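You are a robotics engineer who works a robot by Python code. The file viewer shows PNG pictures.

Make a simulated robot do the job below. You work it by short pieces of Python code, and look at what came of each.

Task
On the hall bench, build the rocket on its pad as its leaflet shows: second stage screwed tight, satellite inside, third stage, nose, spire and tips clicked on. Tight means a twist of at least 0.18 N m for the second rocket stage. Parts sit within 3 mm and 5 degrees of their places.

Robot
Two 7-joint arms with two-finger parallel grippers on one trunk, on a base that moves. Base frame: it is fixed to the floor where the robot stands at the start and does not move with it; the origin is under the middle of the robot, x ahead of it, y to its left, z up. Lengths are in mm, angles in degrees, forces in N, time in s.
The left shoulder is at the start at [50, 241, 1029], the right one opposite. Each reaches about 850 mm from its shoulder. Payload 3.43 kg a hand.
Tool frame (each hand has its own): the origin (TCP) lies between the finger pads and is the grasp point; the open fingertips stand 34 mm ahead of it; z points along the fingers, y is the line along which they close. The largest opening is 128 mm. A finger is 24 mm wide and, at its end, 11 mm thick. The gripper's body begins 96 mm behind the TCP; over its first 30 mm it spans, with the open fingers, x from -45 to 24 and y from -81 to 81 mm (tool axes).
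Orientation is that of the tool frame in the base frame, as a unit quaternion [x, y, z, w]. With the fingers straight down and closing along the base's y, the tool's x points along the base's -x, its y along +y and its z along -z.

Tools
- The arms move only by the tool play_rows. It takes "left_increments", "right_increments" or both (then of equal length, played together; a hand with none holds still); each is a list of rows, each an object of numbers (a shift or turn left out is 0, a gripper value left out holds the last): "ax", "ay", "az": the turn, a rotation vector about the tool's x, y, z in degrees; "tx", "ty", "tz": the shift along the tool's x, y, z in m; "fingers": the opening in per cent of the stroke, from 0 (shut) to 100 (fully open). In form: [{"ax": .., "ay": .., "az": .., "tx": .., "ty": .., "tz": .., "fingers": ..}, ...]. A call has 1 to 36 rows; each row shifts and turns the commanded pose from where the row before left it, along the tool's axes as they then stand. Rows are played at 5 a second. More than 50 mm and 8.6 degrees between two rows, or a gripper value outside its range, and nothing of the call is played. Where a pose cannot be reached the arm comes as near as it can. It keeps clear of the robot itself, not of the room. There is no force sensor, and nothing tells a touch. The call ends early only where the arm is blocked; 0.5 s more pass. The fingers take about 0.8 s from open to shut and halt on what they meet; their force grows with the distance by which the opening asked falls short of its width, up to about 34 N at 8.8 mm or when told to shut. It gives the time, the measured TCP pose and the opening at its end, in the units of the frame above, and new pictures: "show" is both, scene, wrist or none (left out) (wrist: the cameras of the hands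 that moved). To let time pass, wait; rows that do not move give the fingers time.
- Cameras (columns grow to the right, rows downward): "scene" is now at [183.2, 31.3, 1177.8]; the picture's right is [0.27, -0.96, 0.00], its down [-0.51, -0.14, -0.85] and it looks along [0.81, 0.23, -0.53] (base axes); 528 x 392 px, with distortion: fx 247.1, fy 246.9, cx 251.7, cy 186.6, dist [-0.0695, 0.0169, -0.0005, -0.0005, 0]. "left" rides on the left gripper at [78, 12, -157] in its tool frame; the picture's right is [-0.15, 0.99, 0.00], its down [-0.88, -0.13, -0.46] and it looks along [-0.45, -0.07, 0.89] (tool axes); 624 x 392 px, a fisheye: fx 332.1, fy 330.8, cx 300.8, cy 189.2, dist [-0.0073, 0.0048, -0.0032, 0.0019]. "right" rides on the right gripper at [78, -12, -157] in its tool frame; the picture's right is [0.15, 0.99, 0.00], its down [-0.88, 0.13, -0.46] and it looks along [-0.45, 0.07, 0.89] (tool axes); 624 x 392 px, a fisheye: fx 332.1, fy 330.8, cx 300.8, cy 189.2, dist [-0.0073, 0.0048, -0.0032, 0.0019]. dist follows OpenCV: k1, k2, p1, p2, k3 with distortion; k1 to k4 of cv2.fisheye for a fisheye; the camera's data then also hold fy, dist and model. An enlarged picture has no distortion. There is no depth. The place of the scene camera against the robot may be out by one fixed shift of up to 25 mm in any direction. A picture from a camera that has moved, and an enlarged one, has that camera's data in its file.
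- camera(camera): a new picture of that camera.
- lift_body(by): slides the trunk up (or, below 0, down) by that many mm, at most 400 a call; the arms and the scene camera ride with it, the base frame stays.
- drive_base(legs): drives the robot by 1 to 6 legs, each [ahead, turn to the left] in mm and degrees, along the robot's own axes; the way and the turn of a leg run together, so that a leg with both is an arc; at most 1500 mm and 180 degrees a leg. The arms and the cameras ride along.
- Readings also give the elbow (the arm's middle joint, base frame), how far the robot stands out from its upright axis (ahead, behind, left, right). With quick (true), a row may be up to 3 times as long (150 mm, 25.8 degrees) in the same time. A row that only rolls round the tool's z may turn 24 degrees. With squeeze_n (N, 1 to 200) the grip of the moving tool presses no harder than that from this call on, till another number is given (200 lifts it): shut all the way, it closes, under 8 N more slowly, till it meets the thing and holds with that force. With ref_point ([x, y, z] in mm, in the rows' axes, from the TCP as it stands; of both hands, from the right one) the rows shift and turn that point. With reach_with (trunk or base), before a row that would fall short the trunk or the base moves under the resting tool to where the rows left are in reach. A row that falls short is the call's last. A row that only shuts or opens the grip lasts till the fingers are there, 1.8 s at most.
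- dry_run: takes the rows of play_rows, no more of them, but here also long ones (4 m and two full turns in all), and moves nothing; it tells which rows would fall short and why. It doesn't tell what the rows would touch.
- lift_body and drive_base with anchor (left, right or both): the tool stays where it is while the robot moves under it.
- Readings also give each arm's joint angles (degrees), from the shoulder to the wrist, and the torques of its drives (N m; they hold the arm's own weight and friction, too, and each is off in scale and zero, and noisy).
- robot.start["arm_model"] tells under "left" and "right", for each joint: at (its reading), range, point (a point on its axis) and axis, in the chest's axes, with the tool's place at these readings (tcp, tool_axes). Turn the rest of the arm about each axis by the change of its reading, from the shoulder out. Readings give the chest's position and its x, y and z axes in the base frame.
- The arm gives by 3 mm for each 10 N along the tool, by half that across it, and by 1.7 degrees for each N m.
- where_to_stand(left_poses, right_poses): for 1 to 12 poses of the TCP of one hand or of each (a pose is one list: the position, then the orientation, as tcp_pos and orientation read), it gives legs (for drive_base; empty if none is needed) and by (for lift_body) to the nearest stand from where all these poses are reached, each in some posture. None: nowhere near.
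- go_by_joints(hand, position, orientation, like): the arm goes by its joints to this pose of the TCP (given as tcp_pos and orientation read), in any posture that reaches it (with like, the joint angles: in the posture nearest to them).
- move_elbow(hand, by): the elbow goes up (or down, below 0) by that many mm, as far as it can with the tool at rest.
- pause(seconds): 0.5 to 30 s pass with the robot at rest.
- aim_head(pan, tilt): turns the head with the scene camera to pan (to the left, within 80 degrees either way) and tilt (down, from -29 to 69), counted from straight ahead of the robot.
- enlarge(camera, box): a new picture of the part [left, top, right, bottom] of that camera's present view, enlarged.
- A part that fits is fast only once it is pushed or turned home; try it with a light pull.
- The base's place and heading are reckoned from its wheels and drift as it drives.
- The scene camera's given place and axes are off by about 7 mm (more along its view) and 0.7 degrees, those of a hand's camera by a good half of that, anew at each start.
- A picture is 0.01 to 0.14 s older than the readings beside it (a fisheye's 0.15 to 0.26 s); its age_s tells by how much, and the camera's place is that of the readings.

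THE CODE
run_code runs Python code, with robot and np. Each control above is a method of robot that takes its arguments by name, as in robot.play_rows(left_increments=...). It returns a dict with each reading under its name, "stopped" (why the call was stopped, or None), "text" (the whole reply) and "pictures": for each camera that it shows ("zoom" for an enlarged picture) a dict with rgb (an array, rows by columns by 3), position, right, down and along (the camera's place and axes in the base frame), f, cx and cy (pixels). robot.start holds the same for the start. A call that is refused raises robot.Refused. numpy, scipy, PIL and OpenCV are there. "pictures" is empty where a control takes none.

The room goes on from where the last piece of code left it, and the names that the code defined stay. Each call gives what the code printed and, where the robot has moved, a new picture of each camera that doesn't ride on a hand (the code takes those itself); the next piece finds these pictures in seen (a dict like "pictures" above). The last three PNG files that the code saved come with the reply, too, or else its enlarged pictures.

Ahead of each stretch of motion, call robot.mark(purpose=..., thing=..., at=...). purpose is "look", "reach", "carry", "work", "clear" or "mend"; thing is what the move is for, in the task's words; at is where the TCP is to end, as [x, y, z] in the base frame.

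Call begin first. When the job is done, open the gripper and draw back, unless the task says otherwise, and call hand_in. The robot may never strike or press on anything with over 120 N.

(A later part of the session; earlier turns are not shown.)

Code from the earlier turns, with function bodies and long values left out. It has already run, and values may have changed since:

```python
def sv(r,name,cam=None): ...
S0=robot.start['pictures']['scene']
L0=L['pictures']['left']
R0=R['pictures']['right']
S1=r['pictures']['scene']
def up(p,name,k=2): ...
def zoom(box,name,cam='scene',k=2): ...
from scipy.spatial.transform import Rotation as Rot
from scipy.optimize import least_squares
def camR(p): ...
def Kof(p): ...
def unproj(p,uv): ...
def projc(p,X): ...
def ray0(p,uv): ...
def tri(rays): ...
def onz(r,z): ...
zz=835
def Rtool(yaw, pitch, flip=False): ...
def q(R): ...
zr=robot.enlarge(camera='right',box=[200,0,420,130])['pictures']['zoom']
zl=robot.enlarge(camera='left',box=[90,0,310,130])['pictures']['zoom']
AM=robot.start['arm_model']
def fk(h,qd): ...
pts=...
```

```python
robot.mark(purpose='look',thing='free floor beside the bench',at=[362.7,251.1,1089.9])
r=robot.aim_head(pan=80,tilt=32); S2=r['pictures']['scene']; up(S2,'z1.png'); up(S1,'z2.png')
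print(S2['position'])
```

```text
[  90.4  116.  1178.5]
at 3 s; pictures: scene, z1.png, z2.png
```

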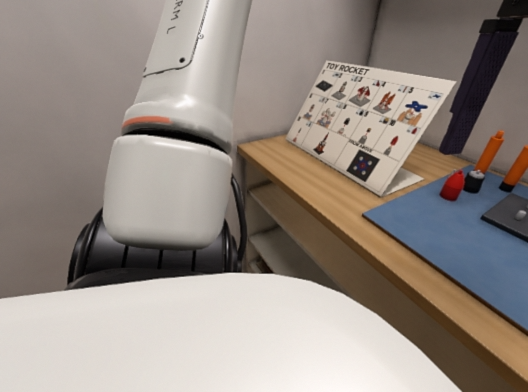

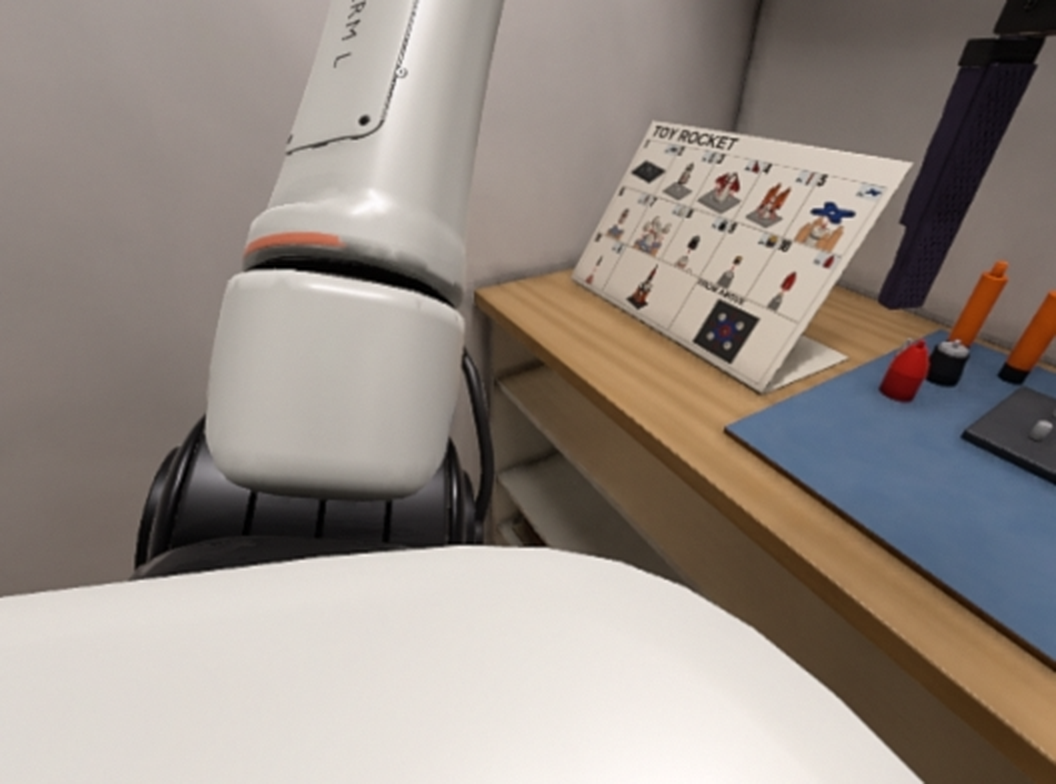

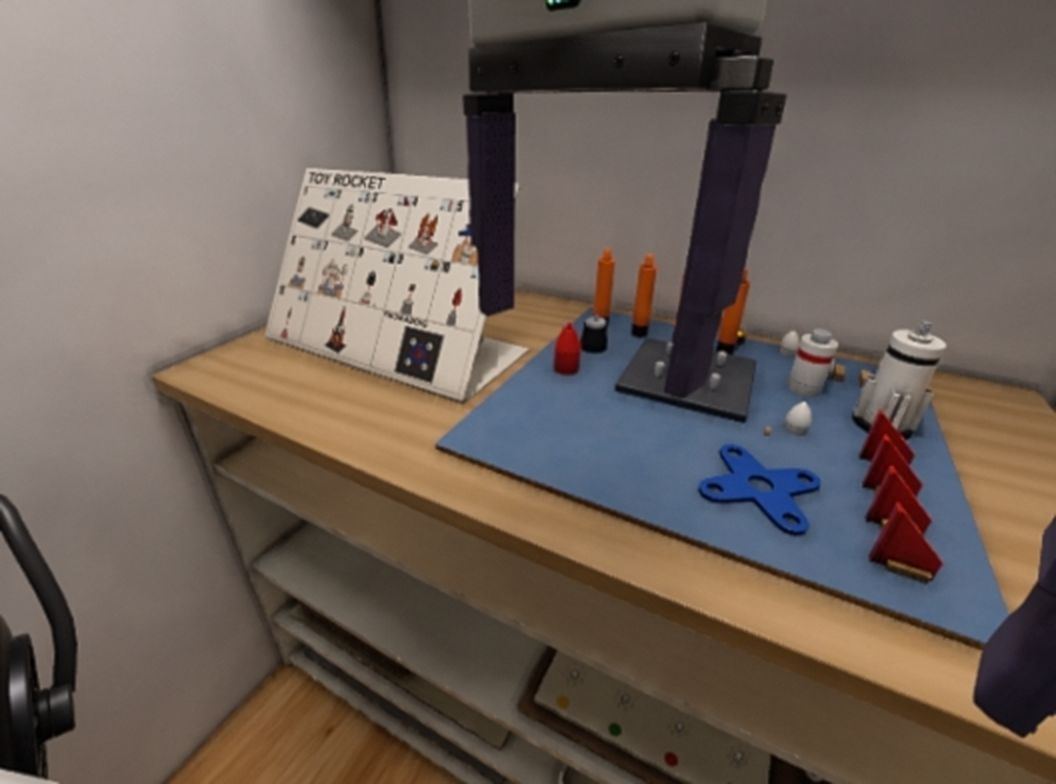

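```python
zoom([375,75,465,165],'z1.png')
a1=zoom([440,85,520,165],'z2.png','left',1)
a2=zoom([525,185,605,265],'z3.png','right',1)
```

```text
at 3 s; pictures: z1.png, z2.png, z3.png
```

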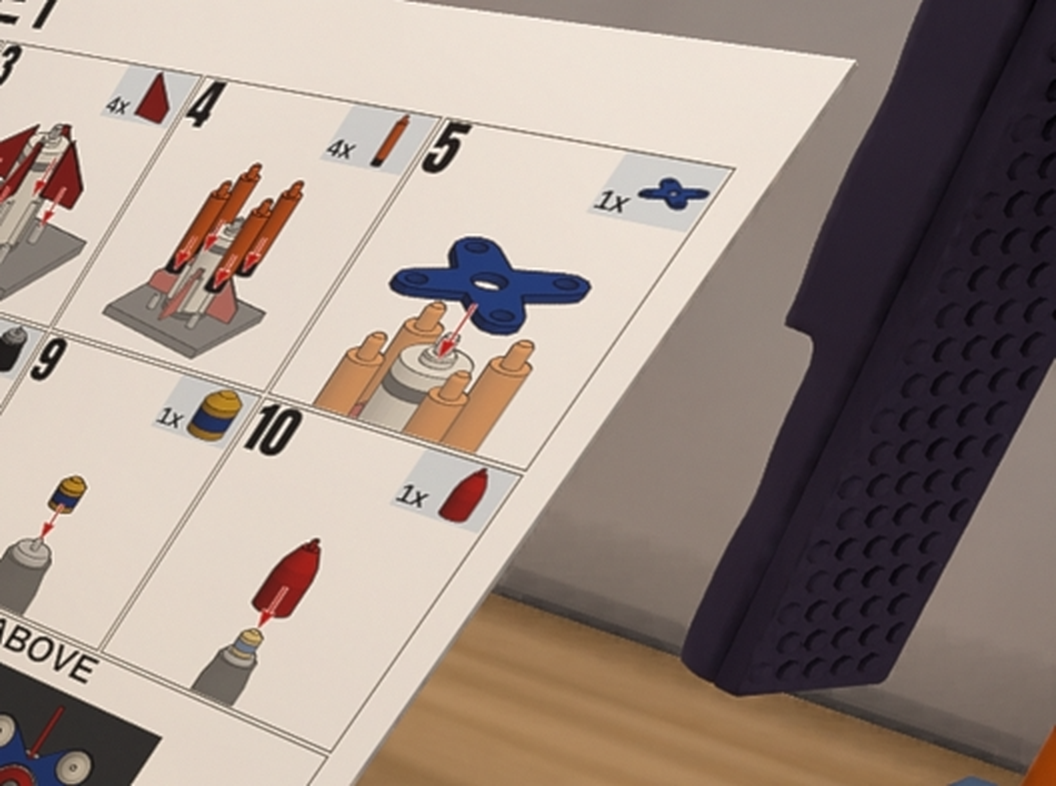

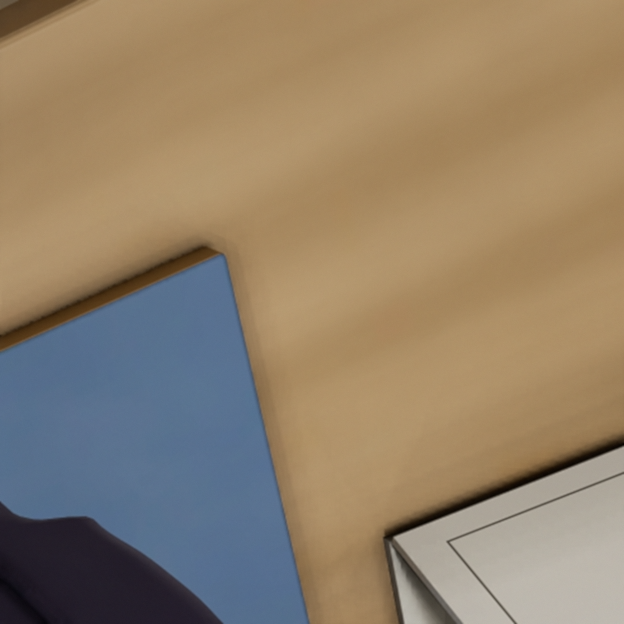

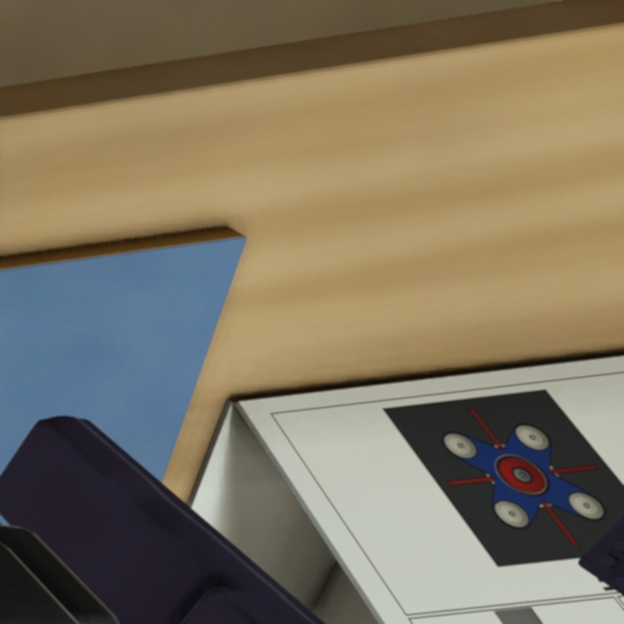

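```python
b1=zoom([70,205,150,285],'z1.png','left',1)
b2=zoom([150,205,230,285],'z2.png','right',1)
b3=zoom([180,200,340,300],'z3.png','left',1)
```

```text
at 3 s; pictures: z1.png, z2.png, z3.png
```

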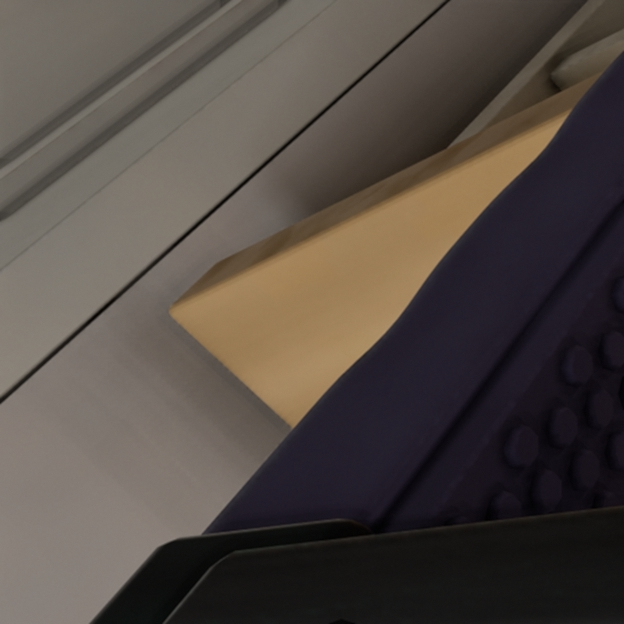

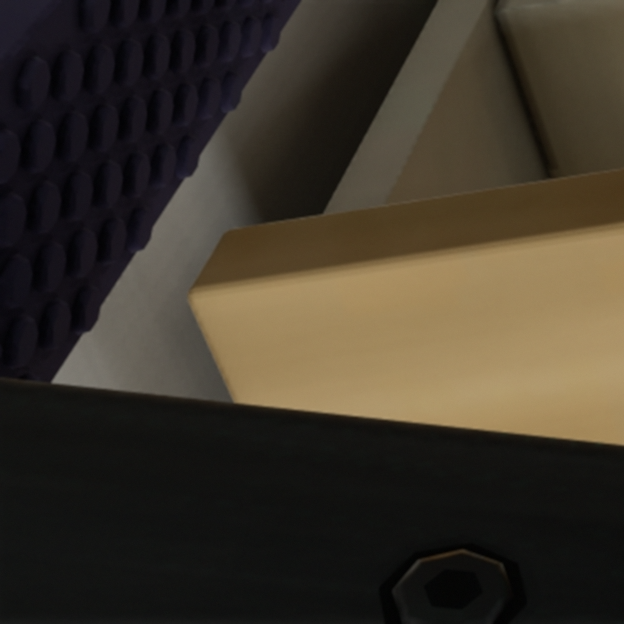

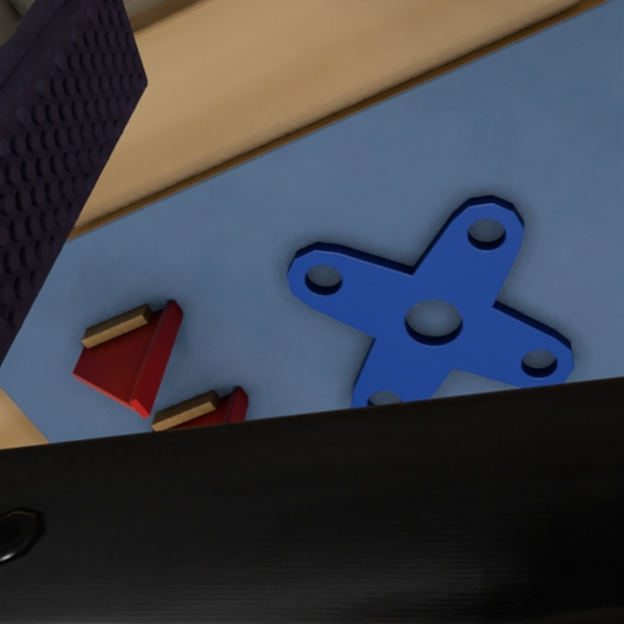

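```python
A=tri([ray0(a1,(224,254)),ray0(a2,(246,237))]);B=tri([ray0(a1,(387,539)),ray0(a2,(232,399))]);C=tri([ray0(b1,(170,312)),ray0(b2,(189,295))])
print(A,B,C,sep='\n')
zb_=C[0][2]
E1=onz(ray0(a2,(0,118)),zb_);E2=onz(ray0(a2,(624,20)),zb_);E3=onz(ray0(a1,(0,48)),zb_);print(E1,E2,E3)
d=E2-C[0];ang=np.degrees(np.arctan2(-d[0],d[1]));print(ang)
U=np.array([np.cos(np.radians(ang)),np.sin(np.radians(ang)),0]);V=np.array([-U[1],U[0],0])
print('edge u',C[0]@U,E1@U,E3@U,'v',C[0]@V,'shelf',np.array([600.4,-179.6,0])@U)
for uv in [(434,320),(486,233),(324,278),(539,362)]:
    X=onz(ray0(b3,uv),A[0][2]+6);print(X,X@U,X@V)
```

```text
(array([412.72, 490.27, 821.32]), [np.float64(0.2407426077718814), np.float64(0.2407426077718964)])
(array([499.26, 546.22, 815.04]), [np.float64(0.6059023380481368), np.float64(0.6059023380481914)])
(array([ 573.88, -205.22,  811.36]), [np.float64(0.8962365217005203), np.float64(0.8962365217005107)])
[378.62 367.63 811.36] [301.76 589.12 811.36] [357.86 436.72 811.36]
18.91045200684045
edge u 476.39926746185245 477.3353375617184 480.0804885172291 v -380.1317500118738 shelf 509.78759865301447
[618.08 195.03 827.32] 647.9303760404838 -15.8138032277853
[575.58 224.29 827.32] 617.1998429991635 25.642990050590075
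[588.63 151.68 827.32] 606.0209877903511 -47.27229047103936
[648.42 237.92 827.32] 690.5291973764179 14.936572374636322
at 3 s; pictures: none, as the robot has not moved
```

```python
robot.mark(purpose='reach',thing='first stage',at=[330,460,1176])
r=robot.lift_body(by=100); print(r['text'])
r=robot.drive_base(legs=[[0,57],[262,0]]); print(r['text'])
r=robot.aim_head(pan=-46,tilt=36); print(r['text'])
```

```text
t: 4.5
left_tcp_pos: [361.3, 250.3, 1188.8]
left_orientation: [-0.001, 1.0, 0.0, -0.001]
left_gripper_width: 128.1
left_joint angles: [-15.8, 139.7, 46.6, 97.9, 140.7, -99.3, 40.4]
left_joint torques: [5.23, 4.52, 3.29, -3.94, 0.1, -0.2, -0.06]
left_elbow: [130.6, 429.4, 1362.5]
right_tcp_pos: [303.7, -25.5, 1174.6]
right_orientation: [0.0, 1.0, 0.0, 0.0]
right_gripper_width: 127.9
right_joint angles: [116.6, 12.7, -64.4, 96.2, -57.5, 115.2, -82.9]
right_joint torques: [11.58, 2.07, 5.09, -1.2, 0.41, -0.01, -0.05]
right_elbow: [322.9, -292.9, 1270.4]
trunk travel left (down, up): [-300.0, 101.0]
robot x, y, heading: [4.4, -6.0, 0.1]
stands out: [411.0, 280.0, 505.0, 354.0]
chest position: [0.9, 0.3, 1128.1]
chest axes: [[1.0, 0.0, -0.0001], [0.0, 1.0, -0.0001], [0.0001, 0.0001, 1.0]]
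head pan, tilt: [80.0, 31.9]
t: 9.2
left_tcp_pos: [143.8, 659.8, 1189.4]
left_orientation: [-0.468, 0.884, 0.0, 0.0]
left_gripper_width: 128.1
left_joint angles: [-15.8, 139.8, 46.6, 97.7, 140.7, -99.4, 40.3]
left_joint torques: [4.96, 3.8, 3.0, -3.78, 0.05, -0.12, 0.0]
left_elbow: [-137.2, 572.0, 1363.6]
right_tcp_pos: [337.3, 456.3, 1175.1]
right_orientation: [-0.468, 0.884, 0.0, 0.0]
right_gripper_width: 127.9
right_joint angles: [116.7, 12.6, -64.4, 96.1, -57.5, 115.2, -82.9]
right_joint torques: [11.48, 2.7, 4.87, -0.84, 0.29, -0.08, -0.02]
right_elbow: [568.0, 319.0, 1273.5]
trunk travel left (down, up): [-300.0, 101.0]
robot x, y, heading: [144.2, 221.5, 55.7]
stands out: [411.0, 280.0, 505.0, 354.0]
chest position: [147.6, 219.9, 1128.0]
chest axes: [[0.5632, 0.8263, -0.0003], [-0.8263, 0.5632, 0.0], [0.0002, 0.0003, 1.0]]
head pan, tilt: [80.0, 31.9]
t: 11.7
left_tcp_pos: [143.9, 659.9, 1189.6]
left_orientation: [-0.468, 0.884, 0.0, 0.0]
left_gripper_width: 128.1
left_joint angles: [-15.8, 139.8, 46.6, 97.7, 140.7, -99.4, 40.3]
left_joint torques: [5.11, 4.22, 2.9, -3.65, 0.04, -0.09, 0.0]
left_elbow: [-137.2, 572.0, 1363.6]
right_tcp_pos: [337.5, 456.5, 1175.2]
right_orientation: [-0.468, 0.884, 0.0, 0.0]
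right_gripper_width: 127.9
right_joint angles: [116.7, 12.6, -64.4, 96.1, -57.5, 115.2, -82.9]
right_joint torques: [11.18, 2.6, 4.68, -1.05, 0.3, -0.1, 0.04]
right_elbow: [568.0, 319.0, 1273.5]
trunk travel left (down, up): [-300.0, 101.0]
robot x, y, heading: [144.4, 221.9, 55.7]
stands out: [410.0, 280.0, 505.0, 354.0]
chest position: [147.7, 220.1, 1128.0]
chest axes: [[0.5632, 0.8263, 0.0], [-0.8263, 0.5632, 0.0], [0.0, 0.0, 1.0]]
head pan, tilt: [-46.1, 36.1]
at 12 s; pictures: scene
```

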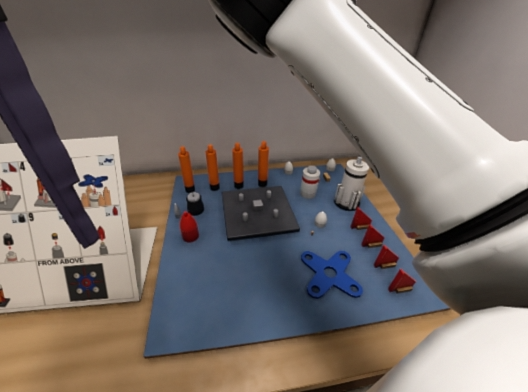

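```python
ST=r  # last readings
PIC={}
def snap(name,cam,box=None,k=2,show=True):
    rr=robot.enlarge(camera=cam,box=[float(b) for b in box]) if box is not None else robot.camera(camera=cam)
    p=dict(list(rr['pictures'].values())[0]); p['cam']=cam; p['st']={a:b for a,b in ST.items() if a not in('pictures','text')}
    PIC[name]=p
    if show: up(p,name+'.png',k)
    return p
snap('s3a','scene',[215,175,303,241]);snap('s3b','scene',[280,150,376,222]);snap('s3c','scene',[160,135,296,245])
print({k:v for k,v in PIC['s3a'].items() if k not in('rgb','st')})
rr=robot.camera(camera='scene');print(rr.keys())
```

```text
{'position': array([ 298.8,  296.6, 1269.8]), 'right': array([ 0.17, -0.99,  0.  ]), 'down': array([-0.58, -0.1 , -0.81]), 'along': array([ 0.8 ,  0.14, -0.59]), 'f': 1458.9, 'cx': 220.3, 'cy': 68.7, 'age_s': 0.023, 'cam': 'scene'}
dict_keys(['stopped', 'text', 'taken', 'pictures'])
at 12 s; pictures: s3a.png, s3b.png, s3c.png
```

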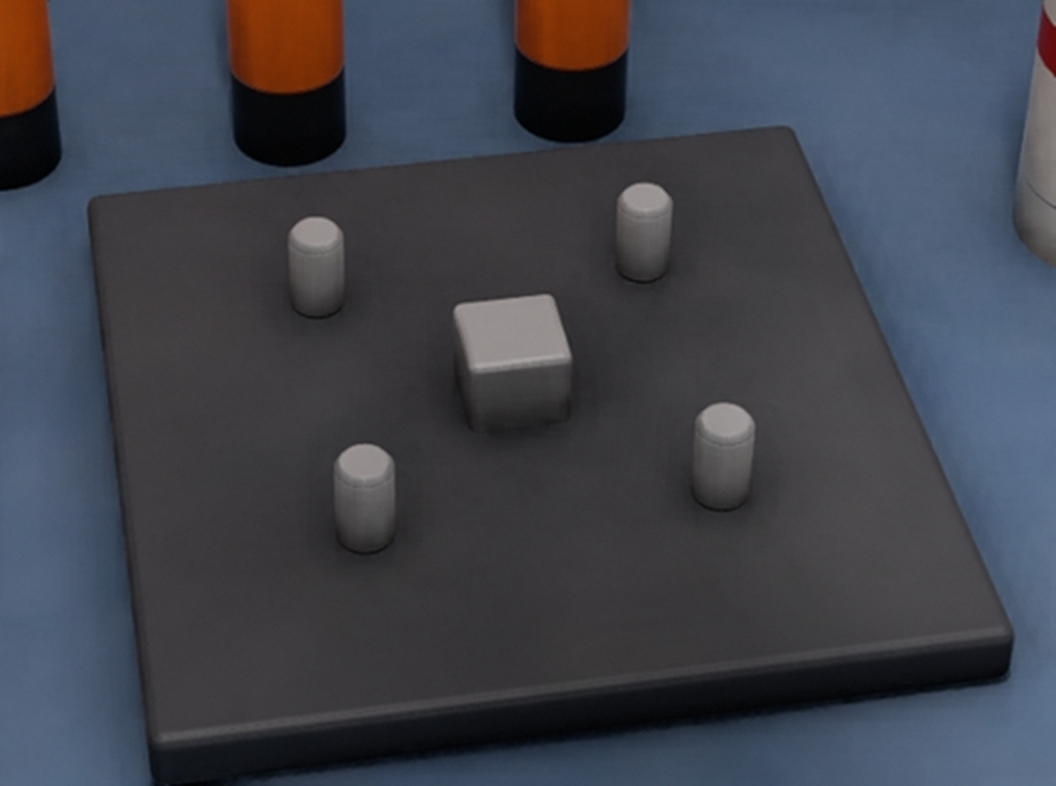

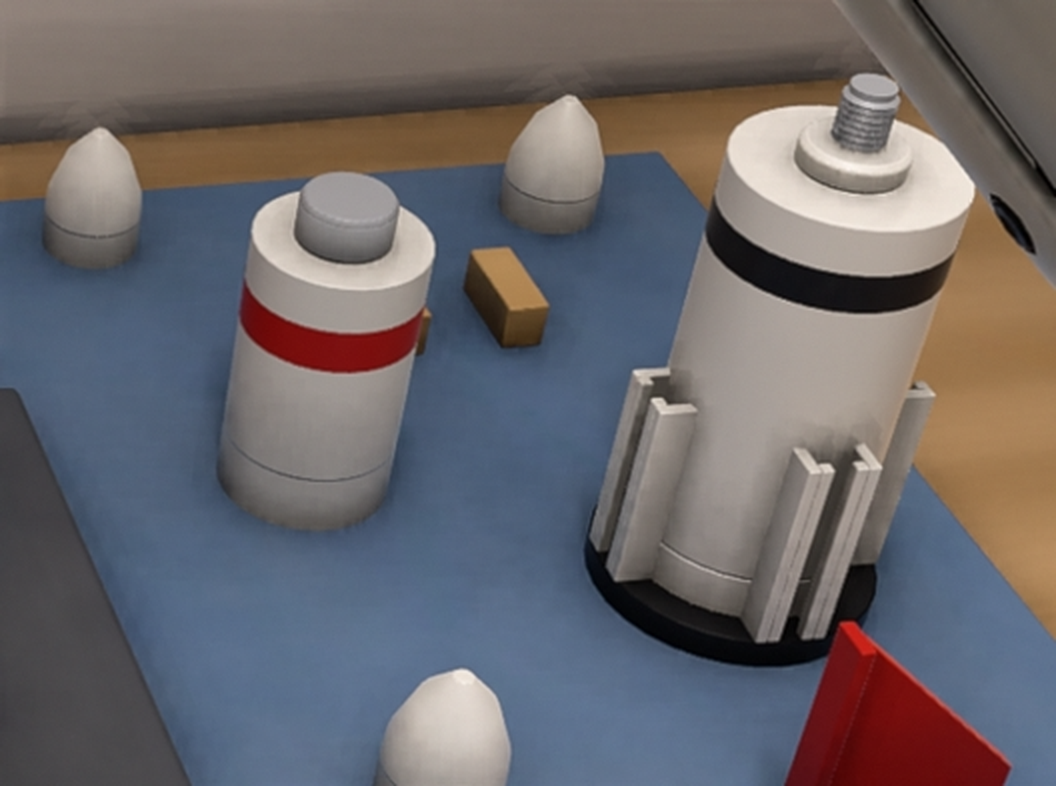

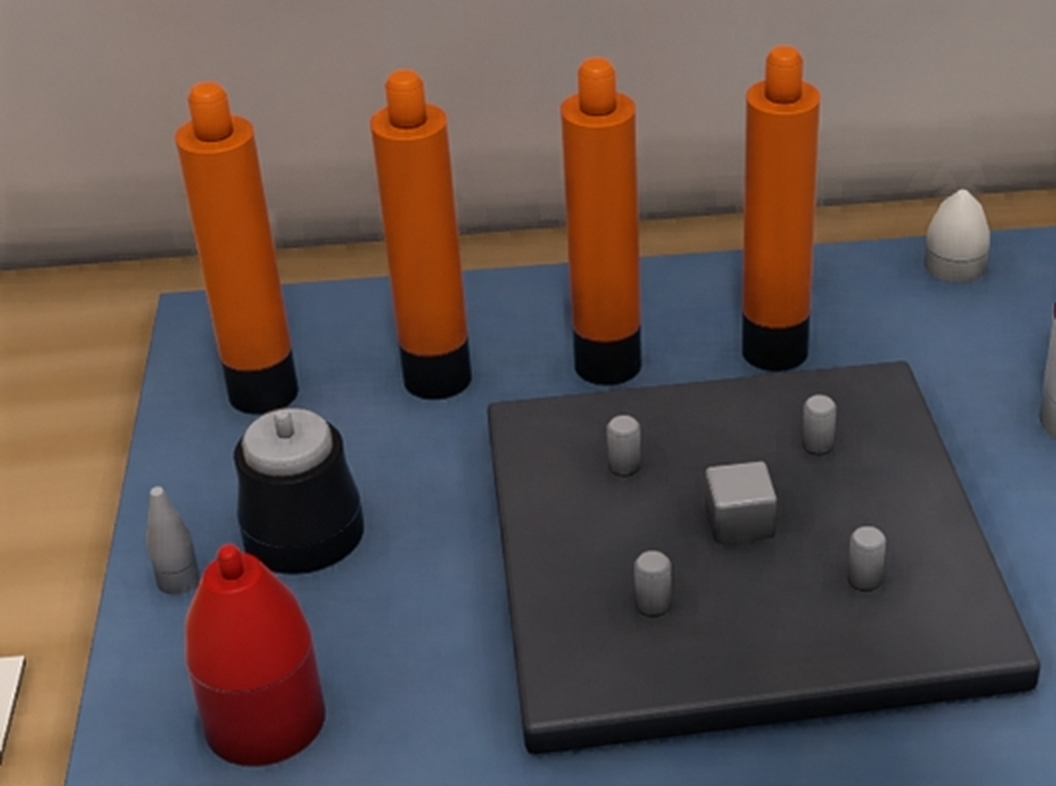

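```python
snap('s3d','scene',[290,200,420,302]);snap('s3','scene',show=False);snap('r3','right');snap('l3','left',k=1)
snap('s3e','scene',[120,320,208,386],show=False);snap('s3f','scene',[165,180,235,250],show=False)
```

```text
at 12 s; pictures: s3d.png, r3.png, l3.png
```

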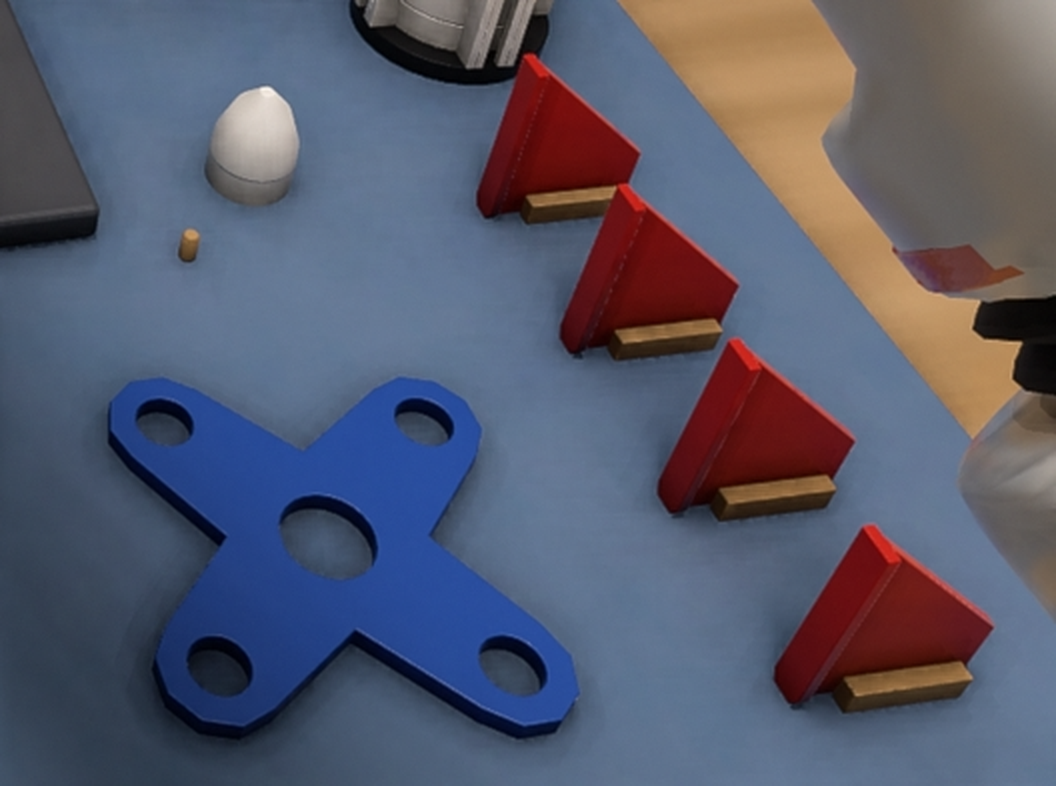

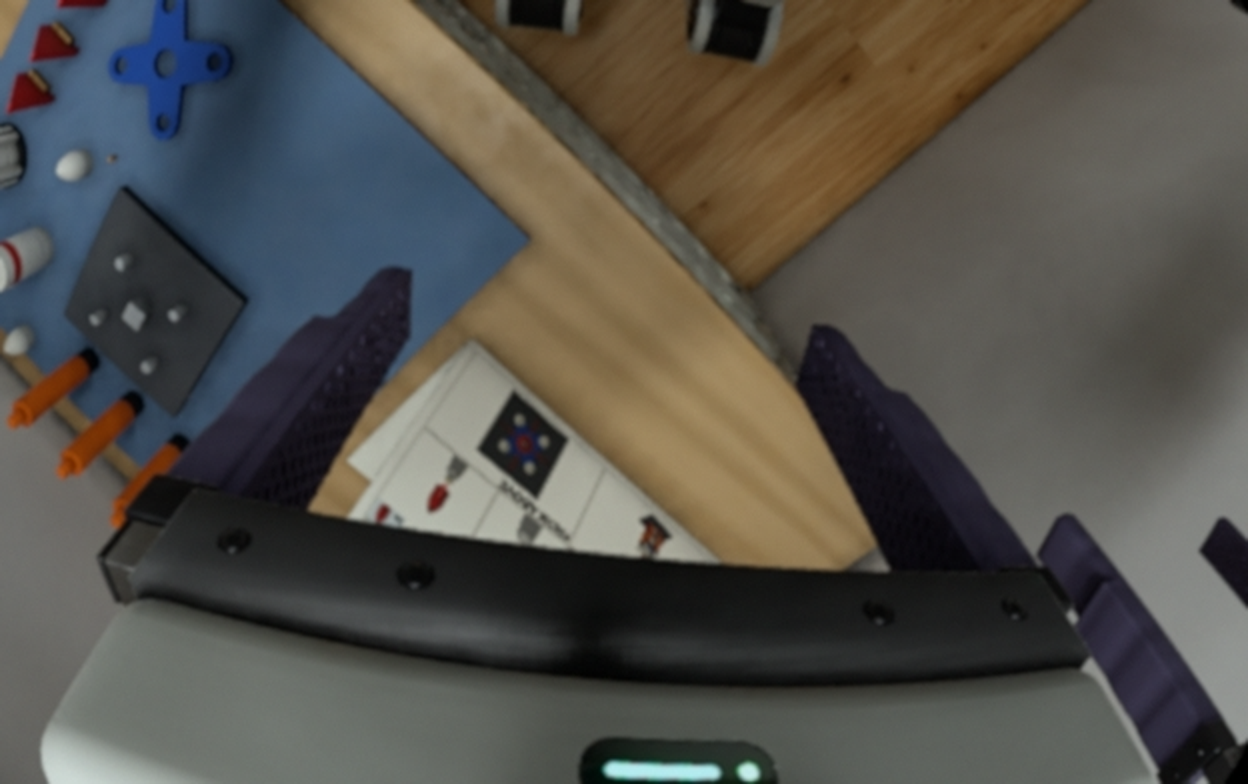

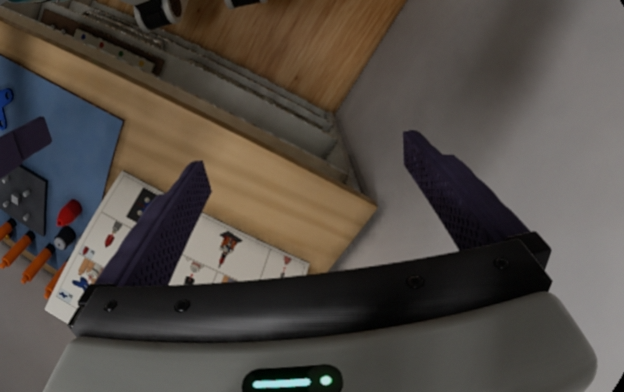

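```python
snap('r3a','right',[25,90,130,210],k=1.5 and 2);snap('r3b','right',[20,0,120,95],k=1);snap('l3a','left',[0,160,100,260],k=1)
snap('r3c','right',[215,90,305,190],show=False);snap('l3b','left',[85,95,175,185],show=False)
print({k:v for k,v in PIC['r3a'].items() if k not in('rgb','st')});print({k:v for k,v in PIC['r3'].items() if k not in('rgb','st')})
```

```text
{'position': array([ 302.7,  385.7, 1332.1]), 'right': array([-0.9 ,  0.44, -0.  ]), 'down': array([0.39, 0.8 , 0.46]), 'along': array([ 0.2 ,  0.41, -0.89]), 'f': 1067.0, 'cx': 1228.8, 'cy': 489.1, 'age_s': 0.201, 'cam': 'right'}
{'position': array([ 302.7,  385.7, 1332.1]), 'right': array([-0.9 ,  0.44, -0.  ]), 'down': array([0.39, 0.8 , 0.46]), 'along': array([ 0.2 ,  0.41, -0.89]), 'f': 332.1, 'cx': 300.8, 'cy': 189.2, 'fy': 330.8, 'dist': array([-0.01,  0.  , -0.  ,  0.  ]), 'model': 'fisheye', 'age_s': 0.201, 'cam': 'right'}
at 12 s; pictures: r3a.png, r3b.png, l3a.png
```

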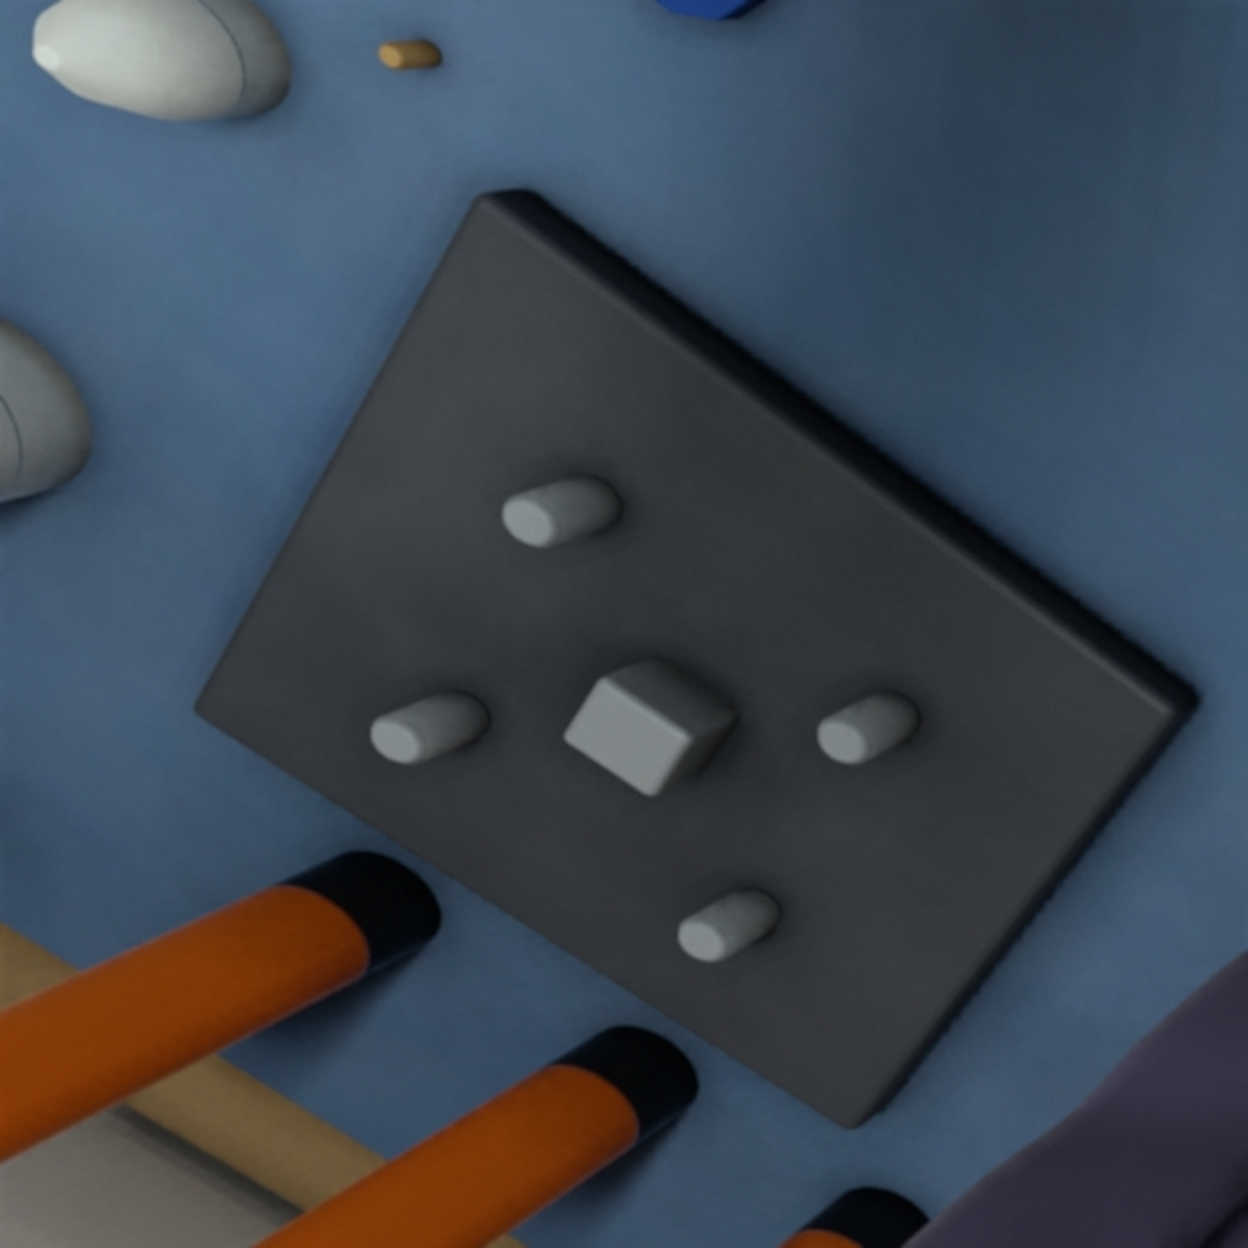

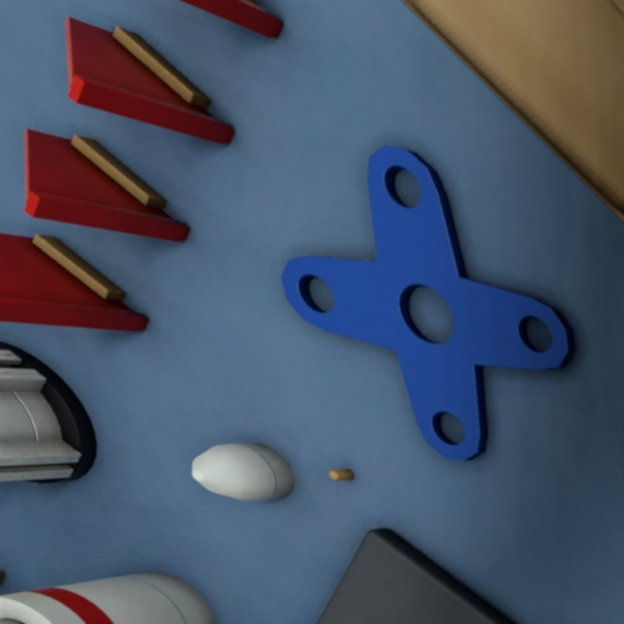

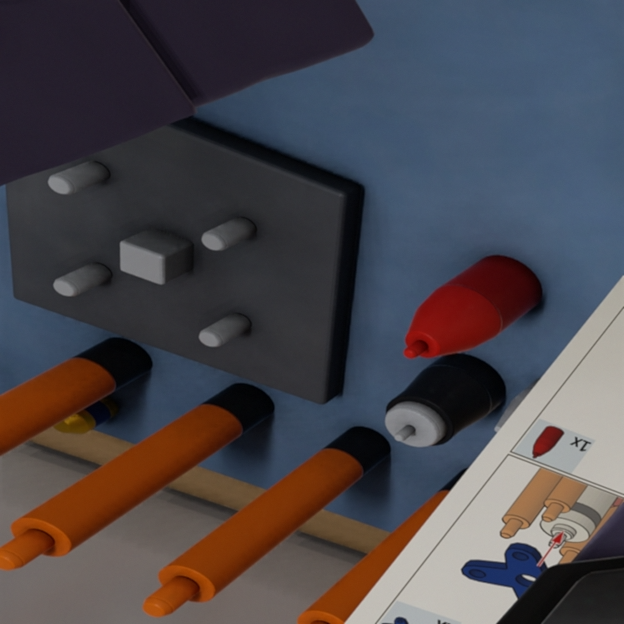

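```python
def kpx(uv,k): return (np.array(uv,float)+0.5)/k-0.5
OBS=[]
def ob(pic,k,**pts):
    for n,uv in pts.items(): OBS.append((pic,n,kpx(uv,k)))
ob('s3a',2,pBL=(316,233),pBR=(645,198),pFL=(365,462),pFR=(725,420),peg=(512,331))
ob('r3a',2,pFR=(529,522),pBR=(396,739),pFL=(843,739),pBL=(702,940),peg=(628,736),wp=(391,56),tipF=(46,54))
ob('l3a',1,pFR=(60,184),pBR=(64,287),pFL=(213,240),pBL=(210,337),peg=(143,262))
ob('s3d',2,cBL=(165,422),cBR=(424,422),cC=(329,537),cFL=(219,666),cFR=(512,665),wp=(190,235),tipF=(265,93))
ob('r3b',1,cBL=(448,428),cBR=(316,293),cFR=(403,187),cFL=(535,334),cC=(427,313))
CAL={c:np.zeros(6) for c in('scene','left','right')}; PERR={}
def pkey(p): return (p['cam'],)+tuple(np.round(p['position'],0))
def cpose(p,cal=None,pe=None):
    cal=CAL[p['cam']] if cal is None else cal
    pe=PERR.get(p.get('key',pkey(p)),np.zeros(6)) if pe is None else pe
    R0=camR(p); R1=R0@Rot.from_rotvec(np.radians(cal[3:])).as_matrix(); o=np.array(p['position'])+R0@cal[:3]
    return o+pe[:3], Rot.from_rotvec(np.radians(pe[3:])).as_matrix()@R1
def P(p): return PIC[p] if isinstance(p,str) else p
def proj(p,X,pose=None):
    p=P(p);o,Rm=pose or cpose(p); return projc(p,(np.atleast_2d(X)-o)@Rm)
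def ray(p,uv,k=1):
    p=P(p);o,Rm=cpose(p); return o,Rm@unproj(p,kpx(uv,k))[0]
PT={}
def BA(verbose=True):
    names=sorted({n for _,n,_ in OBS}); keys=sorted({pkey(PIC[p]) for p,_,_ in OBS}); cams=['scene','left','right']
    X0=[tri([ray(p,uv) for p,m,uv in OBS if m==n])[0] for n in names]
    x0=np.r_[np.concatenate([CAL[c] for c in cams]),np.zeros(6*len(keys)),np.ravel(X0)]
    def f(x):
        cal={c:x[6*i:6*i+6] for i,c in enumerate(cams)}; pe={k:x[18+6*i:24+6*i] for i,k in enumerate(keys)}; X=x[18+6*len(keys):].reshape(-1,3)
        ps={p:cpose(PIC[p],cal[PIC[p]['cam']],pe[pkey(PIC[p])]) for p in {o[0] for o in OBS}}
        res=[(proj(p,X[names.index(n)],ps[p])[0]-uv)/0.7 for p,n,uv in OBS]
        pr=[cal['scene']/[15,15,15,.7,.7,.7],cal['left']/[3,3,3,.4,.4,.4],cal['right']/[3,3,3,.4,.4,.4]]+[pe[k]/[.6,.6,.6,.1,.1,.1] for k in keys]
        return np.concatenate(res+pr)
    s=least_squares(f,x0,loss='soft_l1',f_scale=2); x=s.x
    for i,c in enumerate(cams): CAL[c]=x[6*i:6*i+6]
    for i,k in enumerate(keys): PERR[k]=x[18+6*i:24+6*i]
    for n,X in zip(names,x[18+6*len(keys):].reshape(-1,3)): PT[n]=X
    r=s.fun[:2*len(OBS)].reshape(-1,2)*.7
    if verbose:
        print('rms',np.sqrt((r**2).mean()),[(OBS[i][:2],r[i]) for i in range(len(OBS)) if np.hypot(*r[i])>2]);print(CAL)
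        for k in keys: print(k[0],np.array(k[1:]),PERR[k])
        for n in names: print(n,PT[n])
BA()
d=(PT['pBL']+PT['pBR']-PT['pFL']-PT['pFR']);print(np.degrees(np.arctan2(d[1],d[0])),np.linalg.norm(d)/2)
d=(PT['pBL']-PT['pBR']+PT['pFL']-PT['pFR']);print(np.degrees(np.arctan2(d[1],d[0]))-90,np.linalg.norm(d)/2)
```

```text
rms 0.19191285946548572 []
{'scene': array([-1.08,  7.57, 10.9 , -0.47,  0.11, -0.2 ]), 'left': array([-0.13,  0.2 , -1.14, -0.25, -0.31,  0.06]), 'right': array([ 0.13, -0.07,  0.65,  0.07,  0.17, -0.07])}
left [  91.  604. 1345.] [-0.01 -0.01  0.04  0.   -0.02 -0.01]
right [ 303.  386. 1332.] [-0.    0.01 -0.02 -0.    0.01  0.01]
scene [ 299.  297. 1270.] [ 0.01  0.   -0.02 -0.01  0.01  0.  ]
cBL [640.32 234.03 837.08]
cBR [651.59 162.54 838.41]
cC [609.66 191.92 837.62]
cFL [568.   221.82 837.08]
cFR [580.88 149.72 836.43]
pBL [783.64 406.19 867.04]
pBR [806.59 337.72 868.16]
pFL [715.22 382.33 866.59]
pFR [738.9  314.1  867.26]
peg [761.5  360.18 864.54]
tipF [743.15 206.6  873.94]
wp [707.87 226.21 843.17]
19.228402803799877 72.08427290913801
18.835999082991364 72.22391521691749
at 12 s; pictures: none, as the robot has not moved
```

```python
from scipy.spatial.transform import Slerp
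def meas(h='right',st=None):
    st=st or ST; return np.array(st[h+'_tcp_pos'],float),Rot.from_quat(st[h+'_orientation']).as_matrix()
CMD={h:meas(h) for h in('left','right')}; GR={'left':100.,'right':100.}; LOG=[]
def pct(w): return float(np.clip(w/128*100,0,100))
def path(h,wps,v=36,w=6.5,blend=25,nmin=2,start=None,wroll=None):
    # wps: list of (pos,R or None); smooth path with eased ends
    p0,R0=start or CMD[h]; Ps=[np.array(p0)];Rs=[R0]
    for p,Rr in wps: Ps.append(np.array(p,float) if p is not None else Ps[-1]);Rs.append(Rr if Rr is not None else Rs[-1])
    seg=[max(np.linalg.norm(Ps[i+1]-Ps[i])/v,np.degrees(Rot.from_matrix(Rs[i].T@Rs[i+1]).magnitude())/w,1e-6) for i in range(len(wps))]
    s=np.r_[0,np.cumsum(seg)];Ltot=s[-1];sl=Slerp(s,Rot.from_matrix(np.array(Rs)));Ps=np.array(Ps)
    n=max(nmin,int(np.ceil(Ltot+1.2)));sp=np.minimum(1,np.minimum((np.arange(n)+1)/2.0,(n-np.arange(n))/2.6));t=np.cumsum(sp)/sp.sum()*Ltot;t[-1]=Ltot
    pos=lambda x:np.array([np.interp(x,s,Ps[:,j]) for j in range(3)]).T
    out=[]
    for ti in t:
        b=min(blend/v,ti,Ltot-ti); out.append((pos(np.linspace(ti-b,ti+b,9)).mean(0),sl(min(ti,Ltot)).as_matrix()))
    return out
def torows(h,poses,grips=None,start=None):
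    p,Rm=start or CMD[h];rows=[]
    for i,(p2,R2) in enumerate(poses):
        t=Rm.T@(p2-p)/1000;a=np.degrees(Rot.from_matrix(Rm.T@R2).as_rotvec())
        row=dict(tx=t[0],ty=t[1],tz=t[2],ax=a[0],ay=a[1],az=a[2])
        if grips is not None and grips[i] is not None: row['fingers']=grips[i]
        rows.append({k:float(x) for k,x in row.items()});p,Rm=p2,R2
    return rows
def report(h='right'):
    p,Rm=meas(h);c,Rc=CMD[h]
    print(f"t={ST['t']} {h} meas",p,'meas-cmd',p-c,'rot',np.degrees(Rot.from_matrix(Rm@Rc.T).as_rotvec()),'w',ST[h+'_gripper_width'],'\n  q',ST[h+'_joint angles'],'tq',ST[h+'_joint torques'],'elbow',ST[h+'_elbow'],'chest z',ST['chest position'][2],'STOPPED '+str(ST['stopped']) if ST['stopped'] else '')
def play(h,poses,grips=None,quiet=False,**kw):
    global ST
    for i in range(0,len(poses),36):
        ps=poses[i:i+36];rows=torows(h,ps,None if grips is None else grips[i:i+36])
        ST=robot.play_rows(**{h+'_increments':rows},**kw); CMD[h]=(np.array(ps[-1][0]),ps[-1][1])
        LOG.append((h,CMD[h],meas(h),ST[h+'_joint angles'],ST[h+'_joint torques']))
        if ST['stopped']: print(ST['text']); break
    if grips is not None:
        g=[x for x in grips if x is not None]
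        if g: GR[h]=g[-1]
    if not quiet: report(h)
    return ST
def dry(h,poses,start=None):
    k=max(1,int(np.ceil(len(poses)/36)));ps=poses[::-1][::k][::-1]
    return robot.dry_run(**{h+'_increments':torows(h,ps)})
def go(wps,h='right',width=None,gfrac=(0,1),check=True,sq=None,quiet=False,**kw):
    ps=path(h,wps,**kw);g=None
    if width is not None:
        f=np.clip((np.arange(1,len(ps)+1)/len(ps)-gfrac[0])/(gfrac[1]-gfrac[0]),0,1);g=[None if x==0 else GR[h]+(pct(width)-GR[h])*x for x in f]
    if check:
        d=dry(h,ps)
        if not okdry(d): print('DRY:',d['text']); raise RuntimeError('not reachable')
    return play(h,ps,g,quiet=quiet,**({'squeeze_n':sq} if sq else {}))
Y0=19.0
ps=path('right',[((650,265,1085),Rtool(Y0,90))]);print(len(ps));d=dry('right',ps);print(d)
```

```text
12
{'stopped': None, 'text': 'every row is in reach', 'every row is in reach': '', 'pictures': {}}
at 12 s; pictures: scene
```

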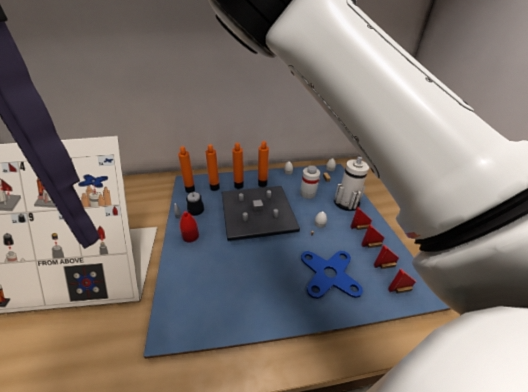

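```python
def okdry(d): return d['text'].startswith('every row is in reach')
robot.mark(purpose='reach',thing='first stage',at=[680,255,1085])
go([((680,255,1085),Rtool(Y0,90))])
snap('r4','right');
```

```text
t=14.8 right meas [ 679.2  254.9 1084.5] meas-cmd [-0.8 -0.1 -0.5] rot [-0.  0.  0.] w 127.9 
  q [152.8, 80.2, -121.2, 109.7, -69.6, 115.7, -111.9] tq [6.26, -7.65, 5.44, 0.08, 0.17, 0.01, 0.06] elbow [645.6, -10.2, 1187.5] chest z 1127.9
at 15 s; pictures: scene, r4.png
```

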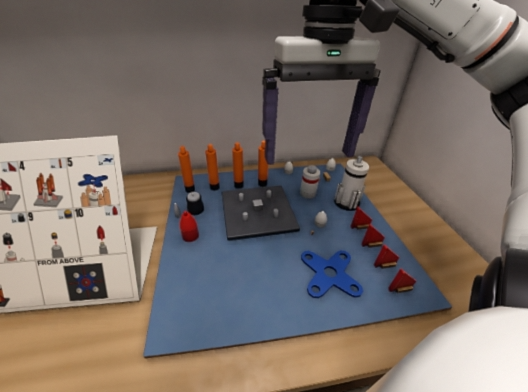

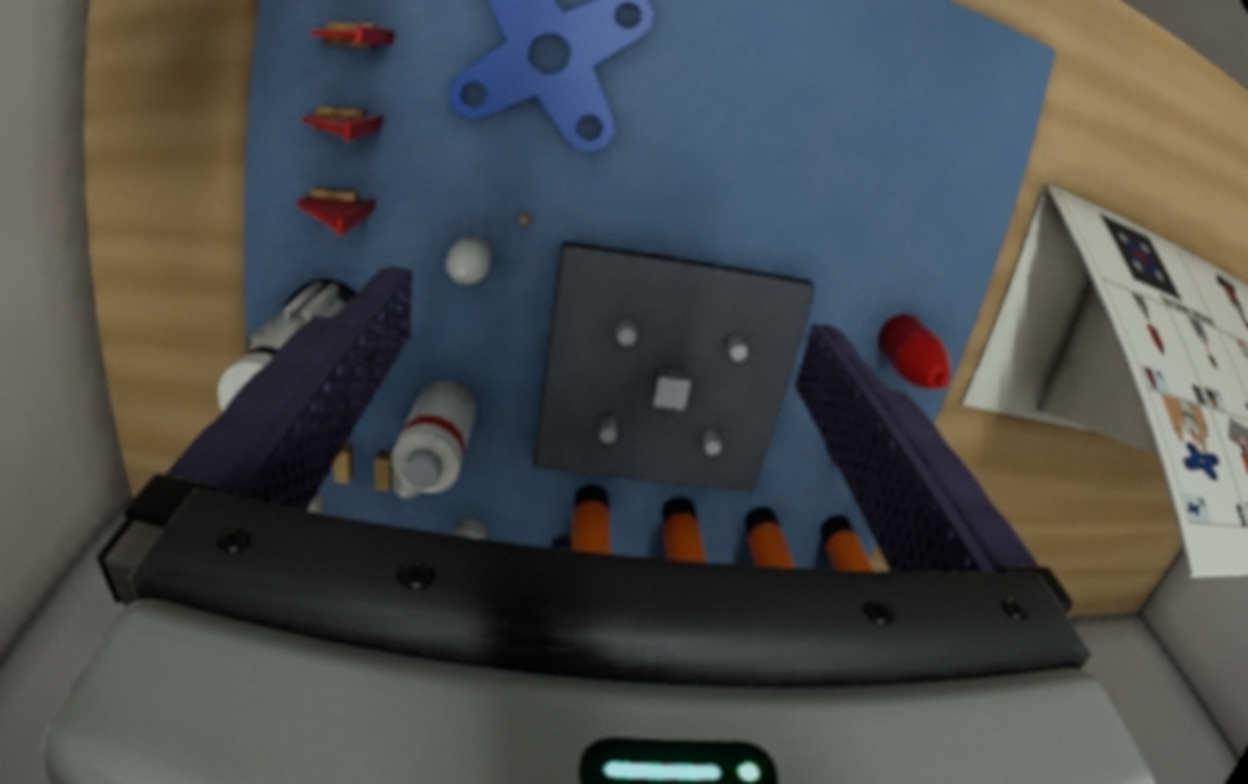

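```python
snap('r4a','right',[262,112,412,262],k=1);snap('r4b','right',[215,0,335,120],k=1);snap('r4c','right',[135,0,235,125],k=1)
snap('r4d','right',[160,170,264,274],show=False);snap('r4e','right',[430,0,540,110],show=False);snap('r4f','right',[410,120,514,224],show=False)
snap('s4b','scene',[310,150,398,216],show=False);snap('s4c','scene',[380,255,468,321],show=False);snap('s4h','scene',[250,60,390,170],show=False)
snap('l4a','left',[0,160,100,260],show=False);snap('l4b','left',[0,70,100,170],show=False);
```

```text
at 15 s; pictures: r4a.png, r4b.png, r4c.png
```

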